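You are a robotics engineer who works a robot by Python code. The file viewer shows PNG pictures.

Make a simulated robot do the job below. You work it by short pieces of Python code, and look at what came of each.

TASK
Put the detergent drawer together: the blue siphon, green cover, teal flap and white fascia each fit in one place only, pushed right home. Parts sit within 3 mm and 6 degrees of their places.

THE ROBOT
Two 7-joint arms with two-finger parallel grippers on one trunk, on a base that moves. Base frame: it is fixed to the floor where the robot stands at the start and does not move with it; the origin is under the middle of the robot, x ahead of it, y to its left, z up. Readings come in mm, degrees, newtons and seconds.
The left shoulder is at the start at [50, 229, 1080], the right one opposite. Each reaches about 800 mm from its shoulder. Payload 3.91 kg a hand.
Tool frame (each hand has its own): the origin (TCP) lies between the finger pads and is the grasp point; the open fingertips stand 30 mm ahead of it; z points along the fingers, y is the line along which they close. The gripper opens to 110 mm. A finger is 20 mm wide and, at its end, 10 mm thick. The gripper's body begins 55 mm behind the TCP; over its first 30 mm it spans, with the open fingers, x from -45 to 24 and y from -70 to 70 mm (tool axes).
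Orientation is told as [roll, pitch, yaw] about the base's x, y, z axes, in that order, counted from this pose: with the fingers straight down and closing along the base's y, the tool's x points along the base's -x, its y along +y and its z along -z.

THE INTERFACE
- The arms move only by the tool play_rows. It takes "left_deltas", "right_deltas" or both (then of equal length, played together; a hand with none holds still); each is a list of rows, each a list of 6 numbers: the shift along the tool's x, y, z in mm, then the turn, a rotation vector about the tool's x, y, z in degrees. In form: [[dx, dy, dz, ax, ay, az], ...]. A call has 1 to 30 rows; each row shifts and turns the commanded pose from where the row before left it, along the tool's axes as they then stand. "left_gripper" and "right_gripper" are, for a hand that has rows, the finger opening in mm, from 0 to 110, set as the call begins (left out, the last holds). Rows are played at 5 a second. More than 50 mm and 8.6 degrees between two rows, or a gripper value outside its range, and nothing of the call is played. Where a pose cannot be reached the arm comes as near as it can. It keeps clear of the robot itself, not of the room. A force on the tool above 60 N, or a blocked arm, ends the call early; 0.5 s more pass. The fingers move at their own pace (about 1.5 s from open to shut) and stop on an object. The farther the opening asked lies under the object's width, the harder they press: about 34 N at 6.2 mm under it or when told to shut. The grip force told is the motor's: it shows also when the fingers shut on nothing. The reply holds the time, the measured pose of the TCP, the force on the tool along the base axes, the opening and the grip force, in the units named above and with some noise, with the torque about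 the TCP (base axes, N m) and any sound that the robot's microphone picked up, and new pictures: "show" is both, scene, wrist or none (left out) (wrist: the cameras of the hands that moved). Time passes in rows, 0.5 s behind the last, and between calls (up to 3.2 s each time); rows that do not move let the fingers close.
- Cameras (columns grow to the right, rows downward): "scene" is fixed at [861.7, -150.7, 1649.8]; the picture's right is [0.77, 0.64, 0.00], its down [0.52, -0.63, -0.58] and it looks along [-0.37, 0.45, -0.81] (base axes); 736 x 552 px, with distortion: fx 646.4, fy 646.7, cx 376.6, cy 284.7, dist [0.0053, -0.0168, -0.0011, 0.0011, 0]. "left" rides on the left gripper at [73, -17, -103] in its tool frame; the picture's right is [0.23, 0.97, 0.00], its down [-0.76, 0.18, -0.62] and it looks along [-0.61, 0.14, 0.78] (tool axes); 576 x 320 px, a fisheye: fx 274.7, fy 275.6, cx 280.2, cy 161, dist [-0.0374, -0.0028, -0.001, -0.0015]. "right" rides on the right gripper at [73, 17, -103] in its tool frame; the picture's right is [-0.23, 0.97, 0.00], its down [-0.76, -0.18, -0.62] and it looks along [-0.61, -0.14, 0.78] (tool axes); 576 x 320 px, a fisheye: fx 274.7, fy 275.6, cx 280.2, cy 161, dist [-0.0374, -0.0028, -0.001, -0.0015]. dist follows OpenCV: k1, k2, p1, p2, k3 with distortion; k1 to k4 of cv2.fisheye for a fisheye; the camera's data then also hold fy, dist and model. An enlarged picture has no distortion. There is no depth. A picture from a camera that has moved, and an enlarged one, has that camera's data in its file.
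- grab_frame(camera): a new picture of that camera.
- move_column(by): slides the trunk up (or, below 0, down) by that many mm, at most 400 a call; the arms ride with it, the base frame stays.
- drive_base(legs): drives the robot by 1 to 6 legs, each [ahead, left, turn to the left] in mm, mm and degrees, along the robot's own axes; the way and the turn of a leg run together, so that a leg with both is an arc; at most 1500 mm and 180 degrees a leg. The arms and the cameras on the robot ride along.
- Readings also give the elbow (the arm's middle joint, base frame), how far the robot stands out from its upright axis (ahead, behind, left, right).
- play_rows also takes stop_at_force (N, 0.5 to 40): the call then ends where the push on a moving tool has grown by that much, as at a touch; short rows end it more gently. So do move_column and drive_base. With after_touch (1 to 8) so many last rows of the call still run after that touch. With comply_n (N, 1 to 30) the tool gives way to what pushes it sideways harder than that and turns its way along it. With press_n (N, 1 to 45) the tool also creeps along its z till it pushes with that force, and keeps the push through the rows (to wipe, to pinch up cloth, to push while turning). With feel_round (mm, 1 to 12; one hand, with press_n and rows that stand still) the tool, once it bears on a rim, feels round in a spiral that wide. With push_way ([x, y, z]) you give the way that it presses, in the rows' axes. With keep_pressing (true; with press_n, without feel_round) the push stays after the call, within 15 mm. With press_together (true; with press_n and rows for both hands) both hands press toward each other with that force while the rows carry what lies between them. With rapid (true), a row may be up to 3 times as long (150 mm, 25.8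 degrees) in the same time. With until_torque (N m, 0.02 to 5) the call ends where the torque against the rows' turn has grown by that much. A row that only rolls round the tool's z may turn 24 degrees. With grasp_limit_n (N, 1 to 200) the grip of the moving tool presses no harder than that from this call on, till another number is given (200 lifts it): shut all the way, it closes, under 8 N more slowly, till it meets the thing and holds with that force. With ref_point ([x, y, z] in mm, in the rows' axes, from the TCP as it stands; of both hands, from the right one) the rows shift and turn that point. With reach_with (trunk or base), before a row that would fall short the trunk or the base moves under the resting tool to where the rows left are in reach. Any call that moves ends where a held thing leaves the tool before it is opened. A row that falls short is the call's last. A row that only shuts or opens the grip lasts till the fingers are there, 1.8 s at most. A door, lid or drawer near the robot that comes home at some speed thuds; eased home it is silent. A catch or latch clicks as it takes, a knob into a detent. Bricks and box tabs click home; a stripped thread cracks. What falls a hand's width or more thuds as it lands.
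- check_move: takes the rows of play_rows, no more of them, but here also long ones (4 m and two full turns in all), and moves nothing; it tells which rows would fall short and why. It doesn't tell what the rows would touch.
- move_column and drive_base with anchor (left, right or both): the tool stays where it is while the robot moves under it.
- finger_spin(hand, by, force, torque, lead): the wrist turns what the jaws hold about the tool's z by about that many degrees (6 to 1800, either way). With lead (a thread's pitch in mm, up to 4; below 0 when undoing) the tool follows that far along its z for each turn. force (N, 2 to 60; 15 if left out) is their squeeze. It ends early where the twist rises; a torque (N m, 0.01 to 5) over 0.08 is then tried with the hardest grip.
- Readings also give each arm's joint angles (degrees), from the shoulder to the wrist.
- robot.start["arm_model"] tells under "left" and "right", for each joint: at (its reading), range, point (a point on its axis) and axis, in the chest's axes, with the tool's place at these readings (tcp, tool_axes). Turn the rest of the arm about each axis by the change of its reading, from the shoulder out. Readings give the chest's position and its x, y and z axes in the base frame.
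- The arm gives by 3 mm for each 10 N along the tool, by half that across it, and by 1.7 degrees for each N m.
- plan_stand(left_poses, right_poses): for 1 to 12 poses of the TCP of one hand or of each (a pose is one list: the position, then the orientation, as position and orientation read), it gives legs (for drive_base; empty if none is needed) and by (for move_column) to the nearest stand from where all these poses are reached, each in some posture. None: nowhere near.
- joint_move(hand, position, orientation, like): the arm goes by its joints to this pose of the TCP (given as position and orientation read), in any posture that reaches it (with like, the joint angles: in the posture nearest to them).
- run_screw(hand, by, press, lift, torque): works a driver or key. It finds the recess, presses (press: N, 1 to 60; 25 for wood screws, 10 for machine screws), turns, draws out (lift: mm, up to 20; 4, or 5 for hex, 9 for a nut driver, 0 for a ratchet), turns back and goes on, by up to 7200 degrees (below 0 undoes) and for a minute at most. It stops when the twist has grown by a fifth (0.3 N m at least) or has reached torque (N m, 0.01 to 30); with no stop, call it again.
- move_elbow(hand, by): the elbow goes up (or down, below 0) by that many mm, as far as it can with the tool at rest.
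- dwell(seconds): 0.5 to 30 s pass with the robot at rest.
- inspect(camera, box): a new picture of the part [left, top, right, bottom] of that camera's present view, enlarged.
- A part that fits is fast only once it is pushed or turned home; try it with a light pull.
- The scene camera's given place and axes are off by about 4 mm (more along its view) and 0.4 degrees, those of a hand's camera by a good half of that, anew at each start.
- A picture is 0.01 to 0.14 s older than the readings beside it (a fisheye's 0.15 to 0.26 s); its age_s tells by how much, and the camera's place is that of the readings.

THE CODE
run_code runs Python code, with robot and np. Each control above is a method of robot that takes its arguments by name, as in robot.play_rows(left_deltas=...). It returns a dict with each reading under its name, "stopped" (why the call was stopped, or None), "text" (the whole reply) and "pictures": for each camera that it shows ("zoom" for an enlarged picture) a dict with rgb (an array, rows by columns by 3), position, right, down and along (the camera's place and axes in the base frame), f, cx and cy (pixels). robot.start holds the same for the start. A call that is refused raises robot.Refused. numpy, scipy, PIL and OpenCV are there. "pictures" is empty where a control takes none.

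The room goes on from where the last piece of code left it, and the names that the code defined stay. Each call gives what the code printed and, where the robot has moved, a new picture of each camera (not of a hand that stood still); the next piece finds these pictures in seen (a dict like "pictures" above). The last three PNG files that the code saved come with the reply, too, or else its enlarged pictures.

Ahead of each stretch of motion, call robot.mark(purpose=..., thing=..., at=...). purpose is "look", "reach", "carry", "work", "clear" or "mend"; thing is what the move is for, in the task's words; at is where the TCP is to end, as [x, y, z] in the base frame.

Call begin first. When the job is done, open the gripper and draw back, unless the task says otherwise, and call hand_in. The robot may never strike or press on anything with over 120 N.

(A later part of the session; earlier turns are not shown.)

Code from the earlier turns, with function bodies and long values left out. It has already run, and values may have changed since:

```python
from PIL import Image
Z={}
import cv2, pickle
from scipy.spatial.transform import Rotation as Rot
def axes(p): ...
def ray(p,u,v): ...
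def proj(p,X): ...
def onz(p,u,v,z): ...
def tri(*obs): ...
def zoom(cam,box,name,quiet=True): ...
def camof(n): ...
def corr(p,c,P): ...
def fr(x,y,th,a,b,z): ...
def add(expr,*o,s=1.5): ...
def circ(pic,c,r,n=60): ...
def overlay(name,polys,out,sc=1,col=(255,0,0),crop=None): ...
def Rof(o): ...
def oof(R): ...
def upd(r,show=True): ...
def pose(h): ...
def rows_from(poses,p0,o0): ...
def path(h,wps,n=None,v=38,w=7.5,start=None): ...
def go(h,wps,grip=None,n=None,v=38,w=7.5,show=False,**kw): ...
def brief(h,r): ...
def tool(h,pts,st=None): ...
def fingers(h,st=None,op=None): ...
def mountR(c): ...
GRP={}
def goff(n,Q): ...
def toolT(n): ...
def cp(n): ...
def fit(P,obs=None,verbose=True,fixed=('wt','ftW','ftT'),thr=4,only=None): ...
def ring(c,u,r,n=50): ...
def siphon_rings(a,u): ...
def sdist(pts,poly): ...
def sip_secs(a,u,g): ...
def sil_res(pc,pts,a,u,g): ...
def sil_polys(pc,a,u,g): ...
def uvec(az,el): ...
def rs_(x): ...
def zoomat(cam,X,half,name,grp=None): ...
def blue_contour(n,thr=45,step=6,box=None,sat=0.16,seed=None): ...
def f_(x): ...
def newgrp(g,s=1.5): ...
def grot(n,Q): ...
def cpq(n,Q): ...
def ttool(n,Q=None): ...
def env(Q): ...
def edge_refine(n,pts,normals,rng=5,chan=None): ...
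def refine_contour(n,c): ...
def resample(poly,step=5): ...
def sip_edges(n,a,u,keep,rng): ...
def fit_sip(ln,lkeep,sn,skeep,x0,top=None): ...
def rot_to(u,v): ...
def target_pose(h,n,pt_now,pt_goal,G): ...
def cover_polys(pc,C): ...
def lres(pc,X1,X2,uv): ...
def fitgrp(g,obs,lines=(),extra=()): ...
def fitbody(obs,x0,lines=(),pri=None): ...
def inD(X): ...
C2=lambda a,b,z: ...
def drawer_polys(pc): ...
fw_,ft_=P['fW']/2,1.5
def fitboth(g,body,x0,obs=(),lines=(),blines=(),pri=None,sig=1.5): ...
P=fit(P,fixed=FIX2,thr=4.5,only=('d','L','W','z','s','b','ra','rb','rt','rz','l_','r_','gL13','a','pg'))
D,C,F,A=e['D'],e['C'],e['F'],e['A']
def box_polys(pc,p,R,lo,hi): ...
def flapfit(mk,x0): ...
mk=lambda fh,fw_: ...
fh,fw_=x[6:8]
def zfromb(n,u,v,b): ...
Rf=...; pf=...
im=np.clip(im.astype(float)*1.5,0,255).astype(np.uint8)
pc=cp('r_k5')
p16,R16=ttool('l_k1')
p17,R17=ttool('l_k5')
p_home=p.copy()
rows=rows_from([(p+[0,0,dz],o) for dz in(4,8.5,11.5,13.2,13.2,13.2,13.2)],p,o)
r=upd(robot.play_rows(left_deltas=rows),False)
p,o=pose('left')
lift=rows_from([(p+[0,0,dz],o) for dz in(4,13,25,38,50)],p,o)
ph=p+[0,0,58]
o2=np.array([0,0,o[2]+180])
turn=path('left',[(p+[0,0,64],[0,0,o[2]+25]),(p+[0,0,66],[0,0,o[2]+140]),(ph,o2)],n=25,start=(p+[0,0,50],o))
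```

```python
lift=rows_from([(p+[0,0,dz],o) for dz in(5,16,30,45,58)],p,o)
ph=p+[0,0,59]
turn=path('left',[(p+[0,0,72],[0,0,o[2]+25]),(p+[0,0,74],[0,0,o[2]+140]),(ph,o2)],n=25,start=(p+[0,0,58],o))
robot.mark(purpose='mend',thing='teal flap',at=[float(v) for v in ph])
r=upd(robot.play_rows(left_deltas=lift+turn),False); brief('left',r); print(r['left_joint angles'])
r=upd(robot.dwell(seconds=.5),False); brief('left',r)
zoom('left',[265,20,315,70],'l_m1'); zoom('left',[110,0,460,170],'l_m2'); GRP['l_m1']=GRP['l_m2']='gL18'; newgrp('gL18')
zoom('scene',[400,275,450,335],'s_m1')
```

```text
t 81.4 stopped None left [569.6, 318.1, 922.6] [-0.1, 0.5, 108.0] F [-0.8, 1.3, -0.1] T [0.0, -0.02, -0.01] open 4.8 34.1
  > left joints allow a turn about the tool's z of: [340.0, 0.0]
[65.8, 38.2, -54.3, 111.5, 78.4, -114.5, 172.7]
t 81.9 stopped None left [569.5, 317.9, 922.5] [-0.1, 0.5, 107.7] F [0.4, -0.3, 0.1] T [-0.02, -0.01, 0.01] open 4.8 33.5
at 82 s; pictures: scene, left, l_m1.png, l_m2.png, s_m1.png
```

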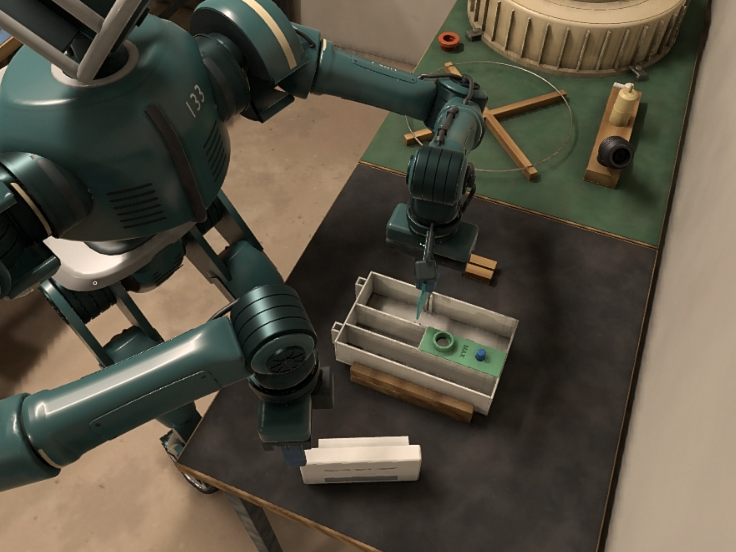

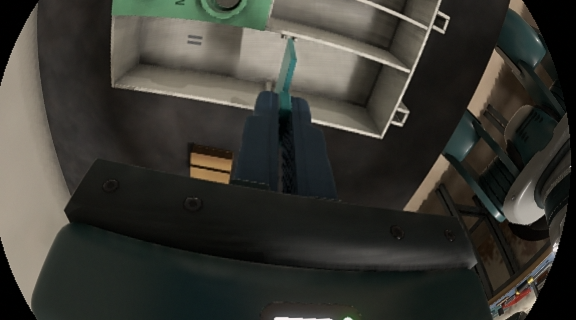

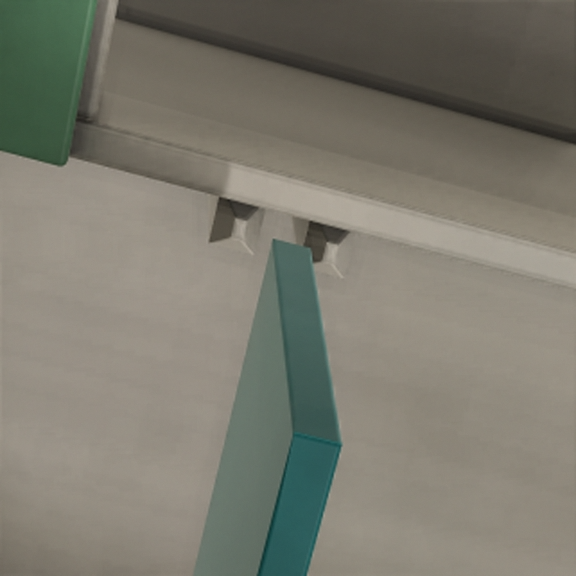

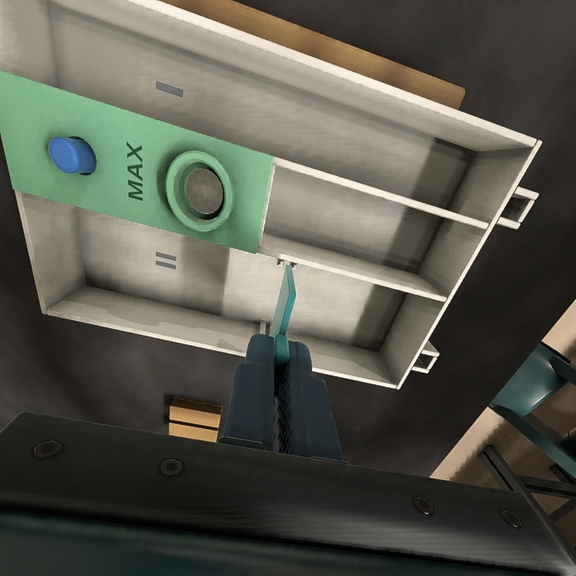

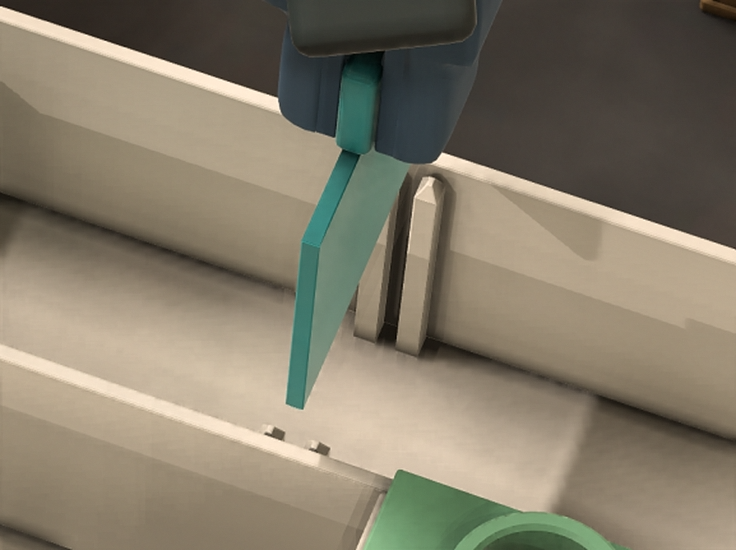

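```python
body=[((fw_,ft_,0),'l_m1',294,433),((fw_,-ft_,0),'l_m1',342,444),((fw_,ft_,-fh),'l_m1',273,239),((fw_,-ft_,-fh),'l_m1',311,248),
 ((fw_,-ft_,0),'s_m1',302,243),((fw_,ft_,0),'s_m1',320,248),((fw_,-ft_,-fh),'s_m1',286,404),((fw_,ft_,-fh),'s_m1',303,409)]
pf,Rf=fitboth('gL18',body,[569,319,892,0,0,-72.5],obs=[('D(ra2,rb2,rz)','l_m1',239,231),('D(ra1,rb2,rz)','l_m1',333,255),('D(0,-W/2,zt)','l_m2',542,142),('D(0,W/2,zt)','l_m2',399,389),('D(L,W/2,zt)','l_m2',42,313),('D(172.46,40.45,782.9)','l_m2',176,269)],
  lines=[('D(70,5.45,zt)','D(130,5.45,zt)','l_m1',[(75,163),(260,207),(575,288)])],blines=[((fw_,-ft_,0),(0,-ft_,0),'l_m1',[(305,575)]),((fw_,ft_,-fh),(0,ft_,-fh),'l_m1',[(193,575)]),((fw_,-ft_,0),(0,-ft_,0),'s_m1',[(342,151)]),((fw_,ft_,-fh),(0,ft_,-fh),'s_m1',[(357,287)])])
print([inD(pf+Rf@np.array(X)) for X in[(fw_,0,-fh),(-fw_,0,-fh),(fw_,0,0),(-fw_,0,0)]])
```

```text
body [569.66 319.   892.47   0.12  -0.46 -72.27] ± [0.21 0.2  0.49 0.13 0.17 0.28] grp [-0.1  -0.36 -1.04  0.04 -0.01 -0.02]
res [-0.4 -0.7 -0.1  0.1  0.4 -0.2  0.4  0.5  0.2 -1.1  0.5 -0.1  0.6  0.1  1.1  1.1 -1.4 -0.6  1.1  1.3 -0.2 -0.7 -3.2 -1.1  0.6  0.3  0.1  0.8  1.8
  1.7  0.5  1.2  2.9 -1.3 -2.7]
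[array([100.54,   4.73, 847.17]), array([100.35,  65.29, 846.68]), array([100.45,   5.09, 892.71]), array([100.26,  65.66, 892.23])]
at 82 s; pictures: none, as the robot has not moved
```

```python
bot=pf+Rf@[0,0,-fh]; Rgoal=Rot.from_euler('z',P['dth']-90,degrees=True).as_matrix()
pg,og=target_pose('left','l_m1',bot,D(99.95,36.25,bot[2]),Rgoal@Rf.T); p,o=pose('left'); print(pg-p,og-o); p_hover=p.copy()
robot.mark(purpose='work',thing='teal flap',at=[float(v) for v in pg-[0,0,62.5]])
rows=rows_from([(pg-[0,0,dz],og) for dz in(1.5,5,8,11,14,17,21,26,31,36,41,46,51,55,59)],p,o)
r=upd(robot.play_rows(left_deltas=rows,stop_at_force=6),False); brief('left',r); print(pose('left')[0]-p_hover)
if not r['stopped']:
    p,o=pose('left')
    rows=rows_from([(p-[0,0,dz],o) for dz in(2,4,6,8,10,12,14,15,15,15)],p,o)
    r=upd(robot.play_rows(left_deltas=rows,stop_at_force=32),False); brief('left',r); print(pose('left')[0]-p_hover)
zoom('left',[255,45,315,105],'l_m4'); zoom('scene',[412,300,440,330],'s_m4'); print(toolT('l_m4')[0])
```

```text
[-0.52  0.51  0.01] [ 0.12 -0.46 -0.18]
t 85.2 stopped None left [571.1, 318.8, 862.2] [0.0, -0.2, 107.9] F [-0.2, 0.9, 0.1] T [-0.01, 0.02, 0.0] open 4.8 34.1
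  > left joints allow a turn about the tool's z of: [340.0, 0.0]
[  1.6   0.9 -60.3]
t 87.4 stopped None left [570.1, 320.6, 860.3] [-0.2, -0.1, 107.8] F [-2.9, 2.7, 27.8] T [0.19, 0.21, -0.04] open 4.8 33.4
  > left joints allow a turn about the tool's z of: [340.0, 0.0]
[  0.6   2.7 -62.2]
[569.71 319.57 861.04]
at 87 s; pictures: scene, left, l_m4.png, s_m4.png
```

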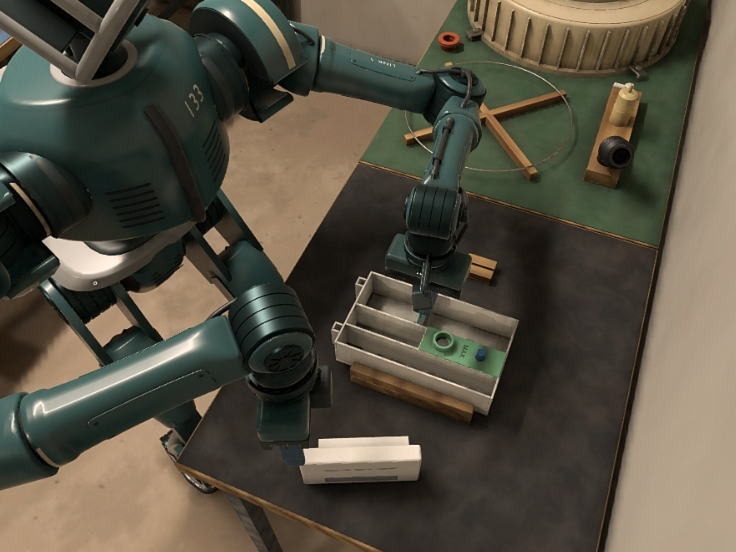

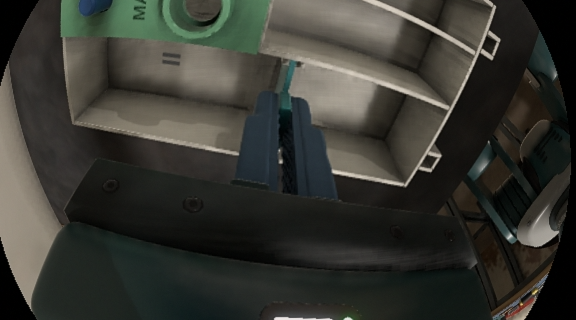

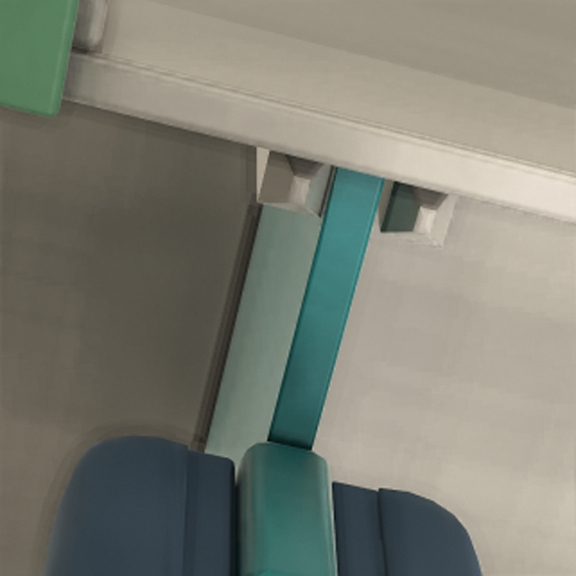

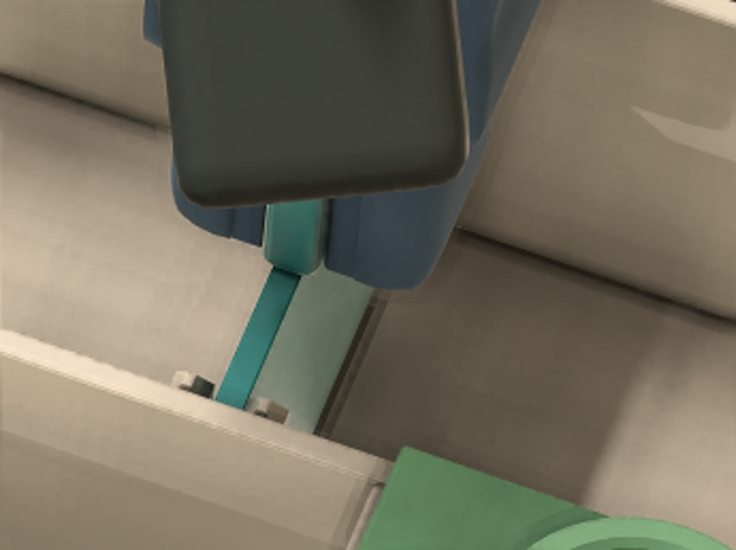

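```python
p,o=pose('left')
robot.mark(purpose='clear',thing='teal flap',at=[float(v) for v in p+[0,0,40]])
rows=rows_from([(p+[0,0,dz],o) for dz in(4,8.5,11.5)],p,o)
r=upd(robot.play_rows(left_deltas=rows),False); brief('left',r)
p,o=pose('left')
rows=rows_from([(p+[0,0,dz],o) for dz in(0,0,1,8,22,40)],p,o)
r=upd(robot.play_rows(left_deltas=rows,left_gripper=26),False); brief('left',r)
p,o=pose('left')
ag=A(4,P['abD']/2,P['abz']-3.5+30); o_a=[0,0,P['ath']]
rl=path('left',[([565,380,945],[0,0,78]),([555,505,965],[0,0,20])],n=15)
rr=path('right',[(ag+[-6,-8,65],o_a),(ag+[0,0,32],o_a)],n=13); rr+=[[0.]*6]*(len(rl)-len(rr)+1); rl+=[[0.]*6]
c=robot.check_move(left_deltas=rl,right_deltas=rr); print(c['text'],np.max([np.linalg.norm(x[3:]) for x in rl]))
if 'every row' in c['text']:
    robot.mark(purpose='reach',thing='white fascia',at=[float(v) for v in ag])
    r=upd(robot.play_rows(left_deltas=rl,right_deltas=rr,right_gripper=54),False); brief('left',r); brief('right',r); print(r['right_joint angles'])
    zoom('right',[190,0,390,190],'r_n1'); GRP['r_n1']='gR5'; newgrp('gR5')
    zoom('scene',[285,400,435,510],'s_n1'); zoom('scene',[395,275,465,350],'s_n2')
```

```text
t 88.2 stopped None left [570.3, 320.6, 860.5] [0.0, -0.1, 107.8] F [-1.6, 0.0, 1.8] T [0.01, -0.03, -0.02] open 4.8 34.1
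  > left joints allow a turn about the tool's z of: [340.0, 0.0]
t 90.2 stopped None left [570.6, 319.6, 900.0] [0.0, 0.0, 107.7] F [-0.7, 0.2, -0.3] T [-0.03, -0.02, -0.01] open 26.1 0.1
  > left joints allow a turn about the tool's z of: [340.0, 0.0]
every row is in reach 7.308333333333373
t 93.5 stopped None left [554.8, 504.8, 963.9] [-0.2, 0.0, 19.8] F [-0.2, 0.1, 0.5] T [0.0, 0.03, -0.03] open 26.1 0.0
  > left joints allow a turn about the tool's z of: [230.0, -110.0]
  > right joints allow a turn about the tool's z of: [330.0, -10.0]
t 93.5 stopped None right [645.1, 91.7, 889.2] [0.0, 0.0, 42.0] F [-0.5, 0.2, -0.5] T [-0.01, -0.01, -0.01] open 54.4 0.0
  > left joints allow a turn about the tool's z of: [230.0, -110.0]
  > right joints allow a turn about the tool's z of: [330.0, -10.0]
[91.0, 21.1, -92.5, 85.2, -88.8, 87.9, -157.9]
at 94 s; pictures: scene, right, left, r_n1.png, s_n1.png, s_n2.png
```

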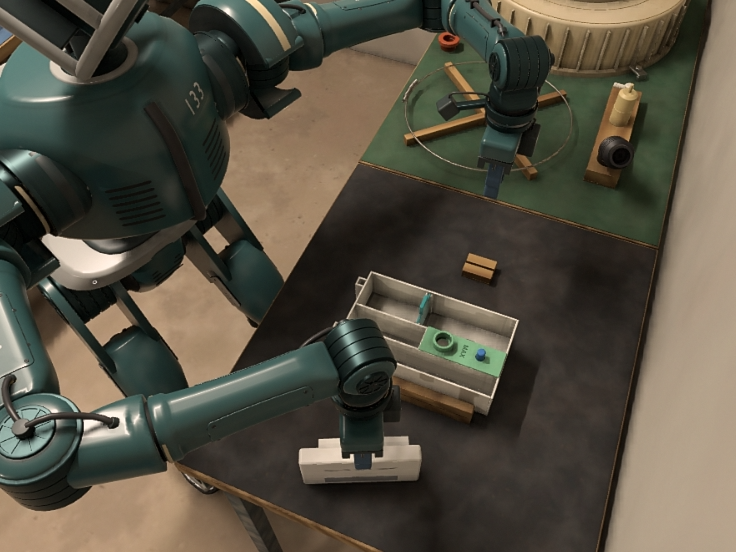

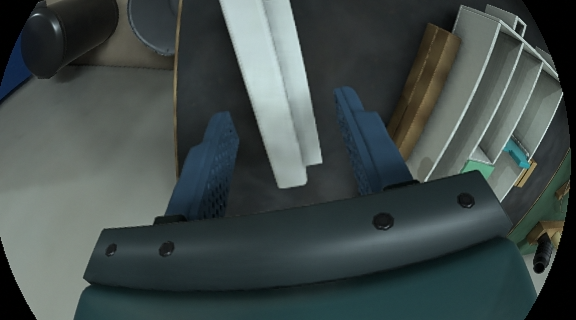

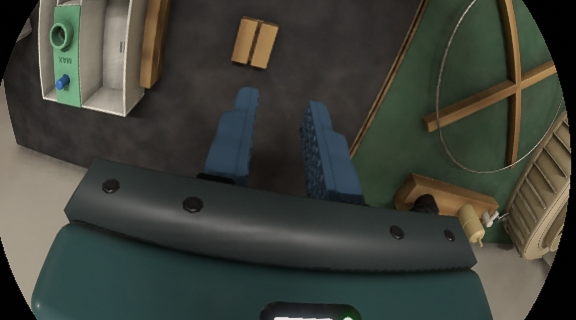

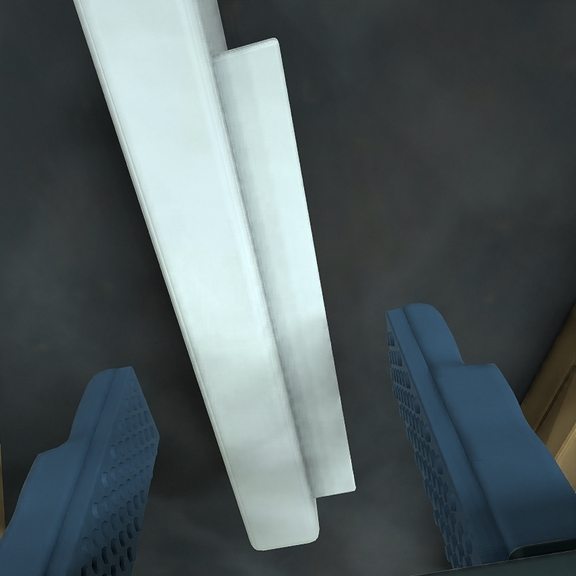

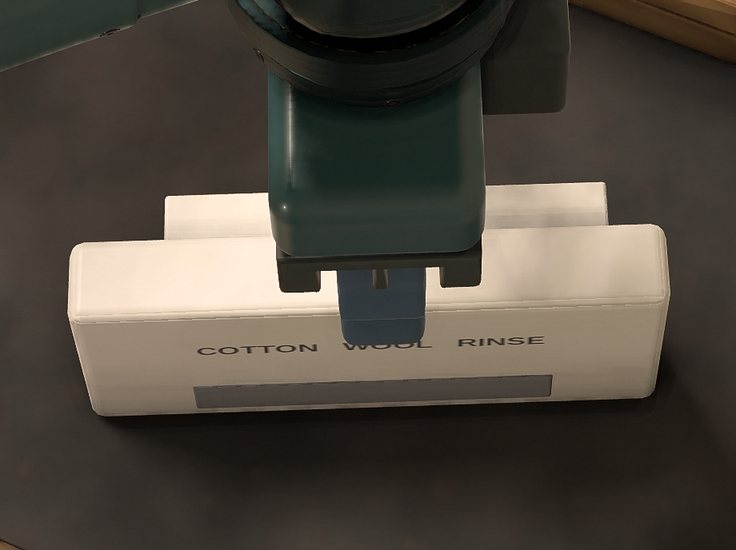

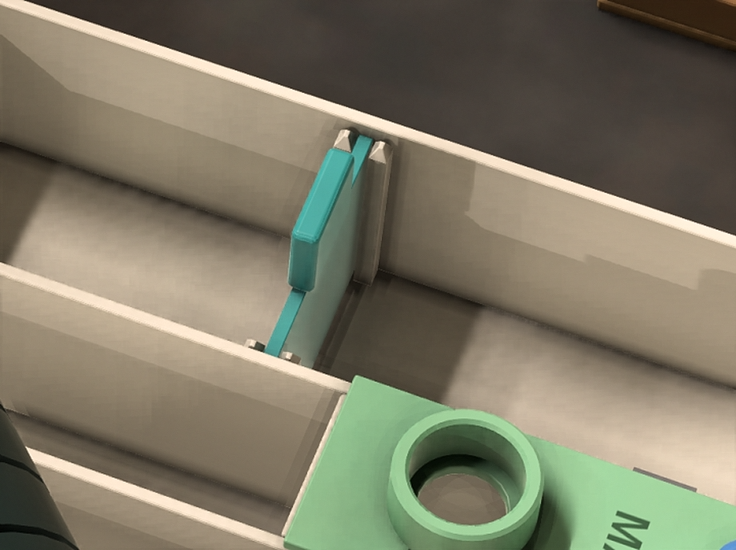

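```python
zoom('right',[130,0,380,30],'r_n2'); zoom('right',[395,0,565,170],'r_n3'); GRP['r_n2']=GRP['r_n3']='gR5'
fitgrp('gR5',[('A(ao-abW/2,aT/2+abD,abz)','r_n1',278,40),('A(ao+abW/2,aT/2+abD,abz)','r_n1',356,490),('A(aW/2,-aT/2,az)','r_n1',251,553),('A(aW/2,aT/2,az)','r_n1',320,541)],
   [('A(-50,-aT/2,az-1.5)','A(50,-aT/2,az-1.5)','r_n1',[(74,0),(241,520)])])
pt,Rt=ttool('r_n1'); print(pt,pose('right')[0],oof(Rt),'bridge top in tool',(A(4,P['abD']/2,P['abz'])-pt)@Rt)
def fascia_polys(pc,p,R):
    z=lambda v:v-P['az']; h=P['aT']/2
    out=box_polys(pc,p,R,(-P['aW']/2,-h,z(P['zT'])),(P['aW']/2,h,0))+box_polys(pc,p,R,(P['ao']-P['abW']/2,h,z(P['abz']-P['abT'])),(P['ao']+P['abW']/2,h+P['abD'],z(P['abz'])))
    for g in(P['pg1'],P['pg2']): out+=box_polys(pc,p,R,(g-P['pgw']/2,h+P['pgf'],z(P['pgz2'])),(g+P['pgw']/2,h+P['pgb'],z(P['abz']-P['abT'])))
    return out
RA=Rot.from_euler('z',P['ath'],degrees=True).as_matrix()
def tfing(n,op):
    p,R=ttool(n); out=[]
    for s in(-1,1):
        y=s*(op/2+P['fo']); out.append(np.array([p+R@np.array(q) for q in[[P['fw'],y,0],[P['fw'],y,30],[-P['fw'],y,30],[-P['fw'],y,0]]]))
    return out
for n in['r_n1','r_n2']: overlay(n,fascia_polys(cp(n),A(0,0,P['az']),RA)+[proj(cp(n),f) for f in tfing(n,54.4)],'o_'+n,1.5)
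overlay('r_n3',drawer_polys(cp('r_n3')),'o3',1.5)
```

```text
gR5 [-0.17 -1.21  0.72  0.01 -0.02  0.  ] res [-2.41 -0.75 -2.02  0.96  2.09  0.27 -1.51  1.4  -1.66 -2.29]
[643.27  92.01 889.98] [645.1  91.7 889.2] [ 0.05  0.16 41.96] bridge top in tool [-0.2  -2.37 58.84]
at 94 s; pictures: o_r_n1.png, o_r_n2.png, o3.png
```

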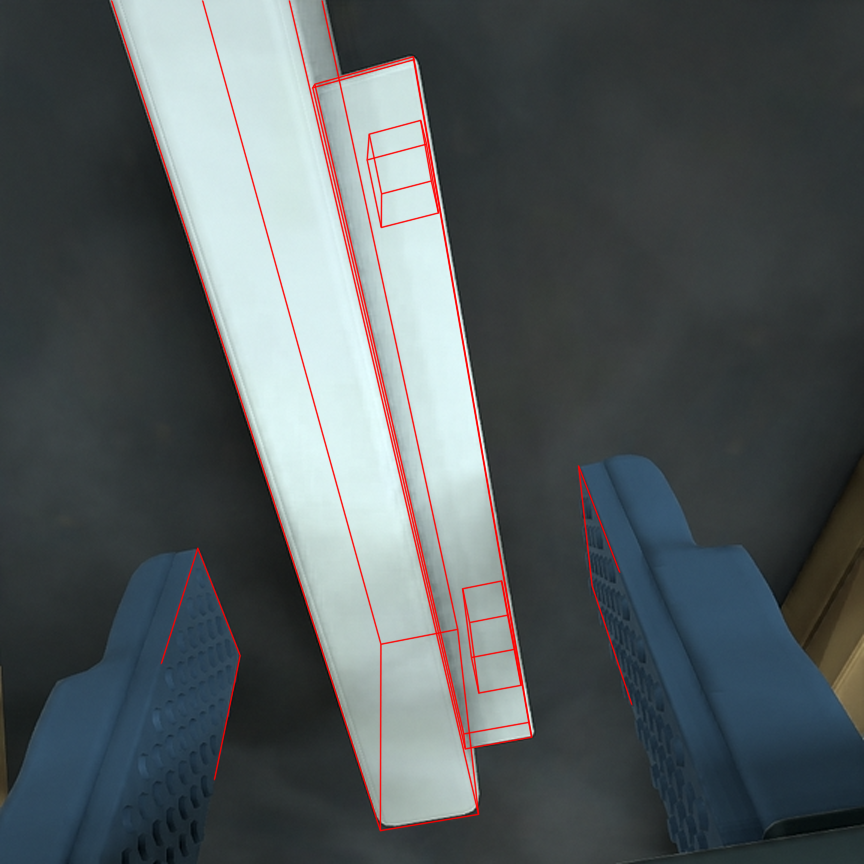

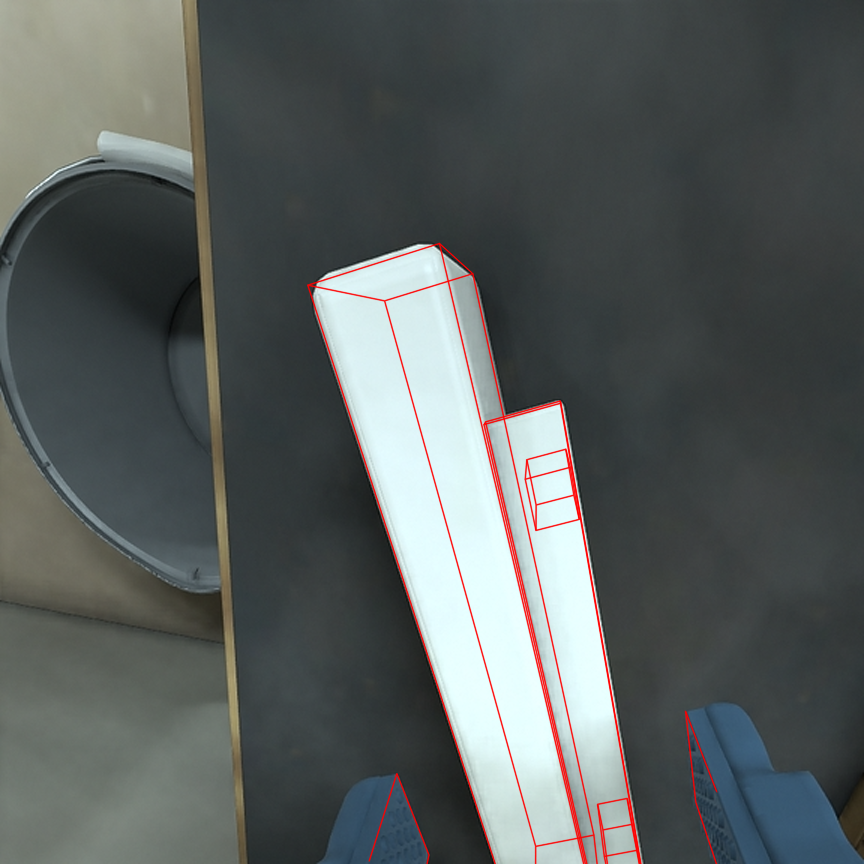

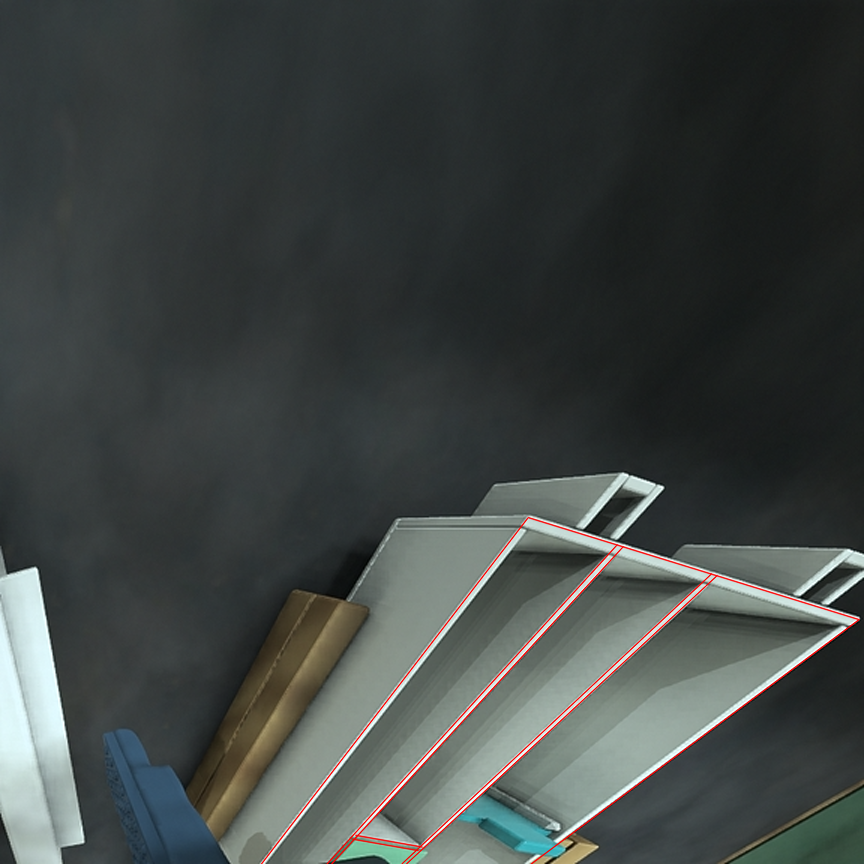

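```python
p,o=pose('right'); goal=A(4,P['abD']/2+.1,P['abz']+26.4)
pg=p+(goal-pt); og=o+(np.array([0,0,P['ath']])-oof(Rt))
robot.mark(purpose='reach',thing='white fascia',at=[float(v) for v in pg])
r=go('right',[(pg+[0,0,14],og),(pg,og)],n=6,stop_at_force=6,grip=48)
r=upd(robot.play_rows(right_deltas=[[0]*6]),False); brief('right',r)
zoom('right',[190,0,390,190],'r_o1'); GRP['r_o1']='gR6'; newgrp('gR6')
zoom('scene',[325,430,395,485],'s_o1')
```

```text
t 95.4 stopped None right [646.5, 91.0, 857.2] [0.0, 0.1, 41.6] F [0.8, -0.7, -0.5] T [0.02, -0.02, -0.02] open 48.4 0.0
  > right joints allow a turn about the tool's z of: [330.0, -10.0]
t 95.6 stopped None right [646.4, 91.0, 857.1] [0.0, 0.1, 41.6] F [0.1, -0.1, -0.8] T [0.0, 0.0, 0.0] open 48.4 0.0
  > right joints allow a turn about the tool's z of: [330.0, -10.0]
at 96 s; pictures: scene, right, r_o1.png, s_o1.png
```

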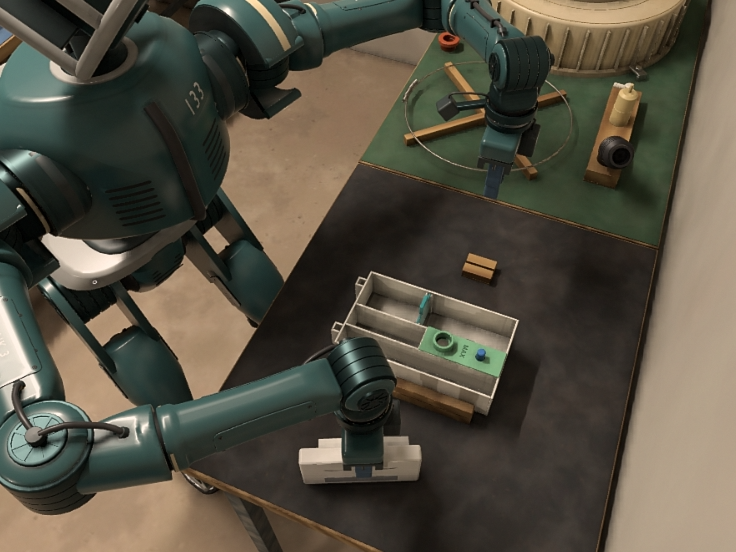

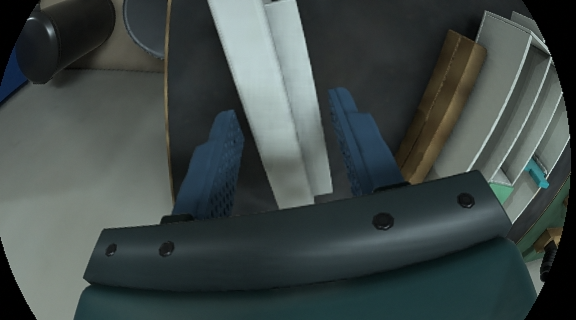

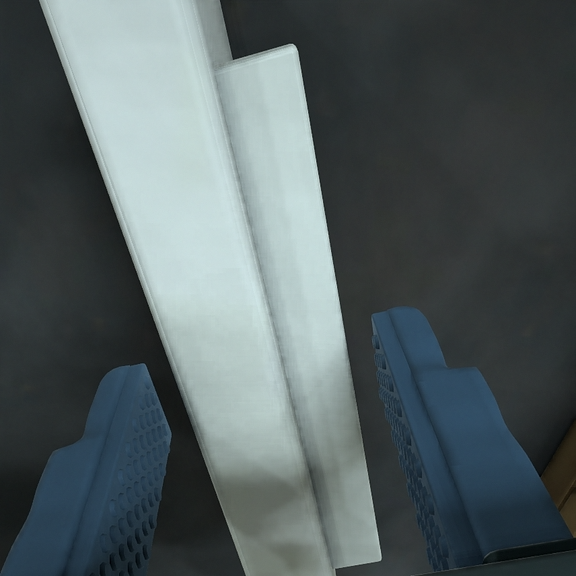

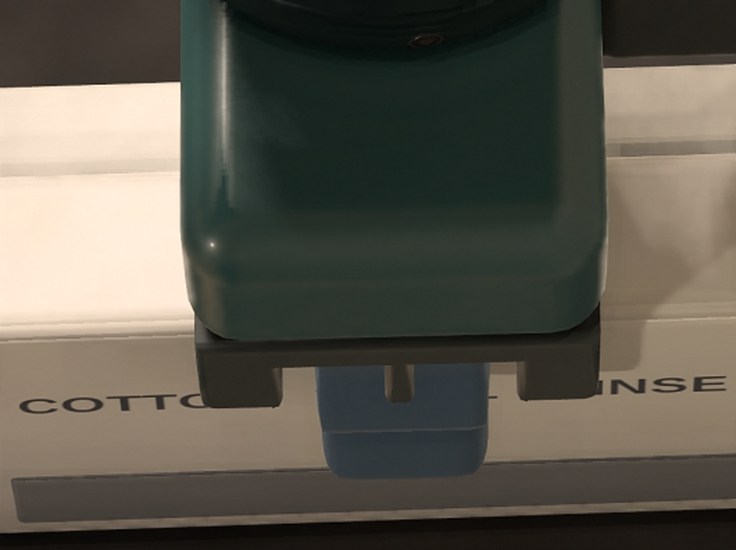

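```python
P.update({'gR6_'+k:P['gR5_'+k] for k in 'xyzabc'})
fitgrp('gR6',[('A(ao-abW/2,aT/2+abD,abz)','r_o1',296,44),('A(ao+abW/2,aT/2+abD,abz)','r_o1',382,560)],
   [('A(-50,-aT/2,az-1.5)','A(50,-aT/2,az-1.5)','r_o1',[(41,0),(244,575)])])
pt,Rt=ttool('r_o1'); print(pt,pose('right')[0],oof(Rt),'bridge top in tool',(A(4,P['abD']/2,P['abz'])-pt)@Rt)
```

```text
gR6 [ 0.58 -0.02 -0.04  0.02 -0.01  0.01] res [-1.31 -0.2  -1.04  1.72 -0.7  -2.39]
[645.83  90.3  857.07] [646.4  91.  857.1] [ 0.02  0.13 41.46] bridge top in tool [ 0.66  0.65 25.94]
at 96 s; pictures: none, as the robot has not moved
```

```python
r=upd(robot.play_rows(right_deltas=[[0,.5,-.3,0,0,0],[0]*6,[0]*6,[0]*6],right_gripper=0),False); brief('right',r)
zoom('right',[190,0,390,190],'r_o2'); GRP['r_o2']='gR7'; newgrp('gR7')
zoom('scene',[285,400,435,510],'s_o2')
```

```text
t 97.0 stopped None right [646.4, 91.1, 857.2] [0.0, 0.0, 41.6] F [-0.6, -0.4, 0.6] T [-0.01, -0.02, 0.0] open 36.3 33.8
  > right joints allow a turn about the tool's z of: [330.0, -10.0]
at 97 s; pictures: scene, right, r_o2.png, s_o2.png
```

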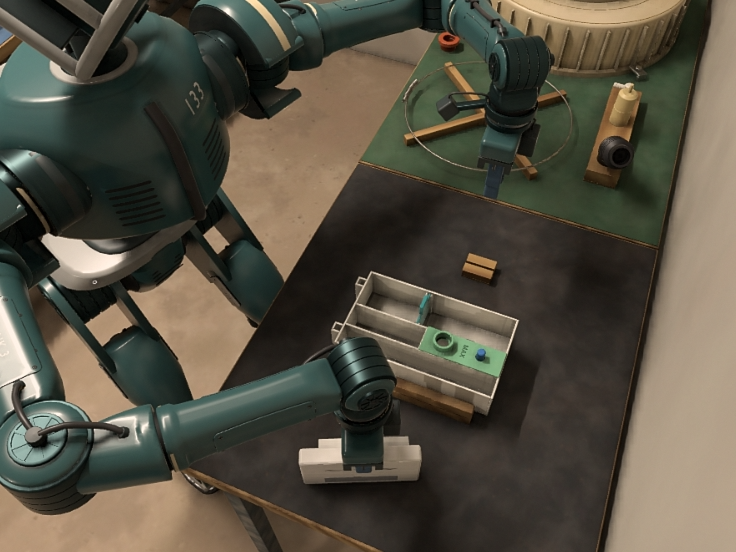

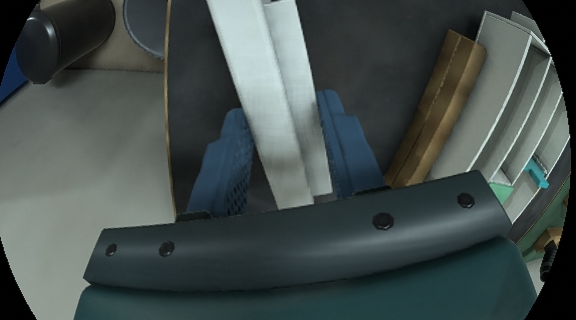

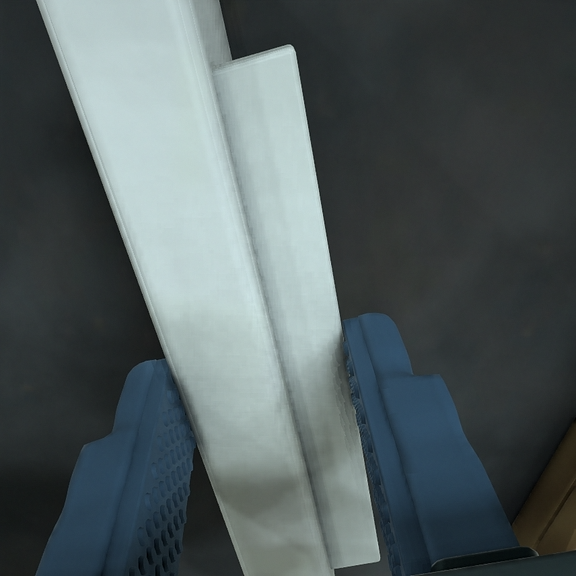

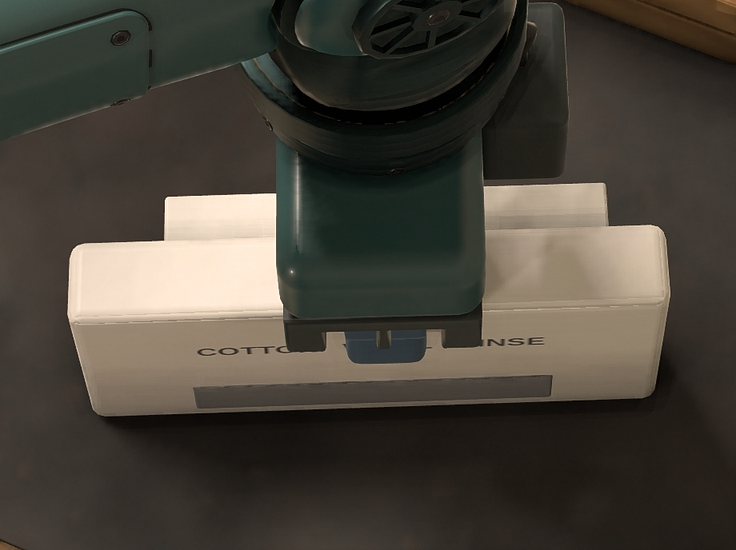

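```python
p,o=pose('right')
fz_=D(-18.4,1.2,865.8); o_z=[0,0,P['dth']-90]; hov=D(-18.4-7,1.2,905)
rows=rows_from([(p+[0,0,dz],o) for dz in(2,8)],p,o)
rows+=path('right',[(p+[-14,4,55],[0,0,32]),([545,135,942],[0,0,-22]),(D(-36,-12,936),[0,0,-68]),(hov,o_z)],start=(p+[0,0,8],o),v=30,w=7)+[[0]*6]*2
print(len(rows),np.max([np.linalg.norm(x[:3]) for x in rows]),np.max([np.linalg.norm(x[3:]) for x in rows]))
c=robot.check_move(right_deltas=rows); print(c['text'])
print(robot.check_move(right_deltas=rows_from([(p+[0,0,80],o),(hov+[0,0,40],o_z),(hov,o_z),(fz_-[0,0,15],o_z)],p,o))['text'])
# clearance of the fascia's corners to the drawer along the way
R=Rof(o); q=p.copy(); worst=[]
for rw in rows:
    q=q+R@np.array(rw[:3]); R=R@Rot.from_rotvec(rw[3:],degrees=True).as_matrix()
    pts=[inD(q+R@np.array([x,y,z])) for x in np.linspace(-76,84,17) for y,z in((4,95),(-18,95))]+[inD(q+R@np.array([x,18,61])) for x in(44,-46)]
    worst.append(min(np.linalg.norm([max(-13.2-a,0,a-239),max(abs(b)-70,0),max(z-835,0)]) for a,b,z in pts))
print(np.round(worst))
```

```text
25 23.861021763954103 6.708018240091543
every row is in reach
every row is in reach
[100. 100. 100.  99.  99. 100. 100.  95.  84.  68.  53.  40.  29.  21.  14.  12.  11.  11.  13.  16.  12.   9.   8.   8.   8.]
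at 97 s; pictures: scene
```

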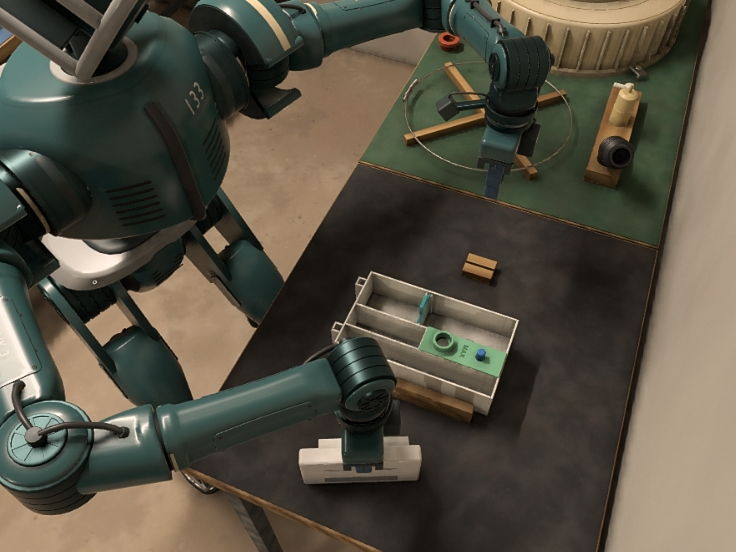

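```python
rows=rows_from([(p+[0,0,dz],o) for dz in(2,8)],p,o)
rows+=path('right',[(p+[-14,4,58],[0,0,32]),([543,135,952],[0,0,-22]),(D(-38,-12,942),[0,0,-68]),(hov,o_z)],start=(p+[0,0,8],o),v=30,w=7)+[[0]*6]*2
robot.mark(purpose='carry',thing='white fascia',at=[float(v) for v in fz_])
r=upd(robot.play_rows(right_deltas=rows),False); brief('right',r); print(r['right_joint angles'])
zoom('right',[190,0,390,190],'r_p2'); zoom('right',[270,0,420,130],'r_p3'); GRP['r_p2']=GRP['r_p3']='gR8'; newgrp('gR8')
zoom('scene',[300,240,395,360],'s_p1')
```

```text
t 102.2 stopped None right [459.9, 245.7, 907.1] [0.4, 0.4, -72.4] F [0.5, -1.1, -0.6] T [-0.01, 0.02, 0.02] open 36.3 33.6
  > right joints allow a turn about the tool's z of: [180.0, -160.0]
[99.4, -1.4, -95.3, 102.1, -82.2, 82.3, -5.1]
at 102 s; pictures: scene, right, r_p2.png, r_p3.png, s_p1.png
```

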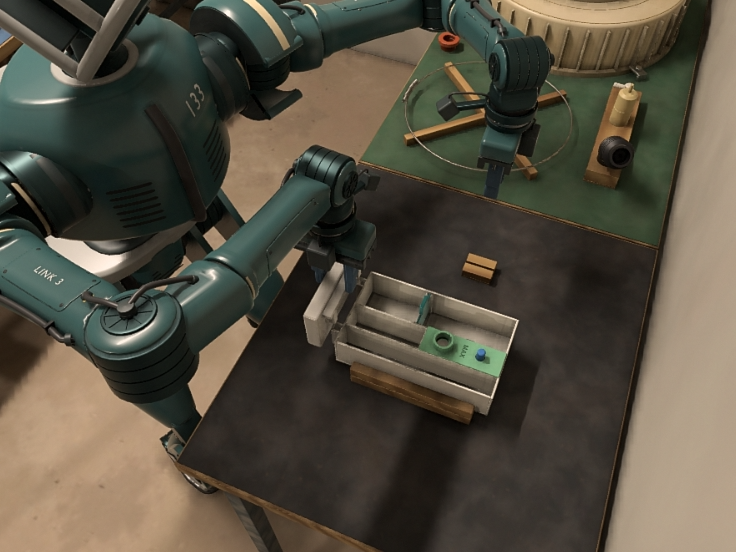

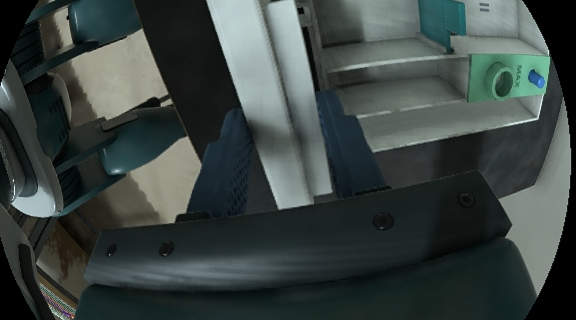

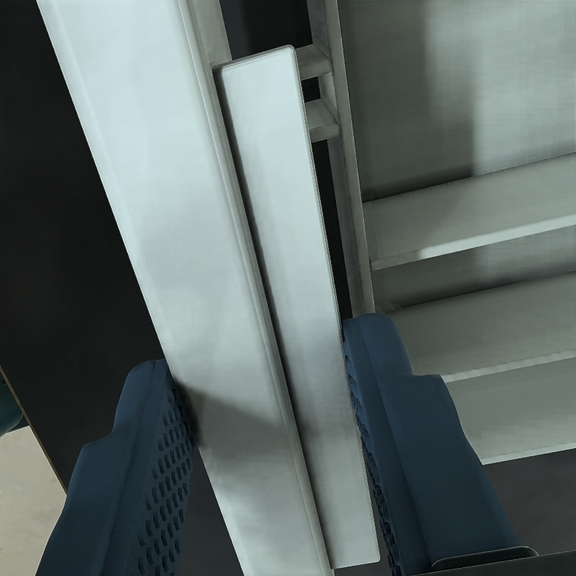

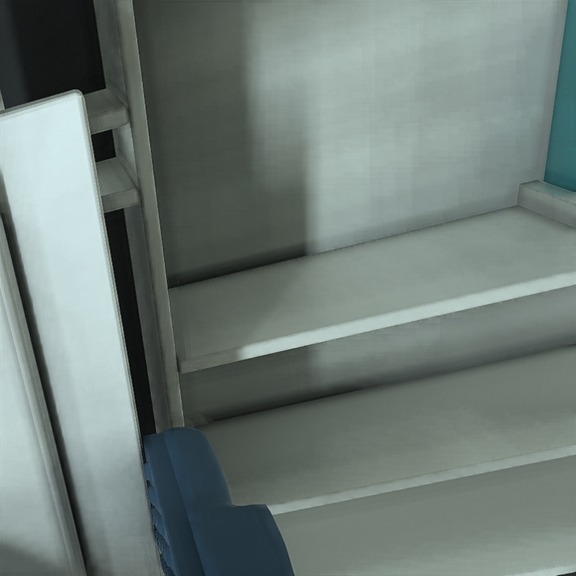

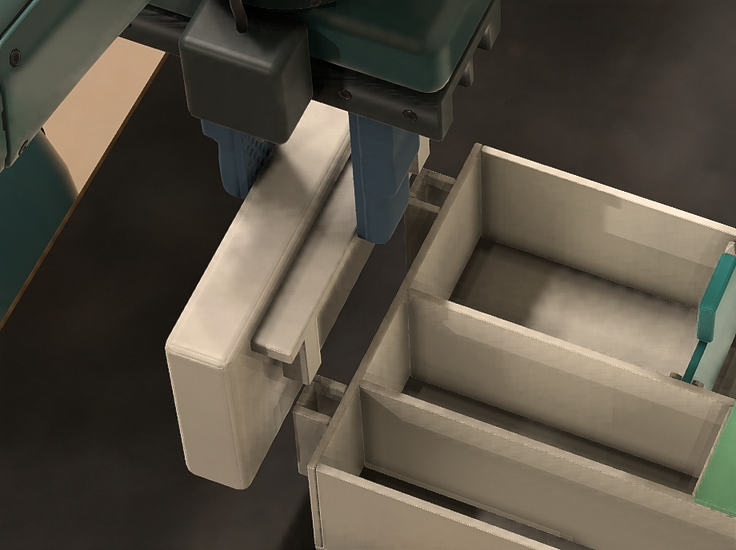

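```python
zoom('scene',[312,300,356,350],'s_p2'); zoom('right',[215,0,375,20],'r_p4'); zoom('right',[430,0,565,135],'r_p5'); GRP['r_p4']=GRP['r_p5']='gR8'
for n in['s_p2','r_p4']:
    im=np.asarray(Z[n]['rgb']).astype(float); im=255*(im/np.percentile(im,99.5)).clip(0,1)**.9
    Image.fromarray(cv2.resize(im.astype(np.uint8),None,fx=1.5,fy=1.5,interpolation=cv2.INTER_CUBIC)).save(n+'.png')
```

```text
at 102 s; pictures: r_p5.png, s_p2.png, r_p4.png
```

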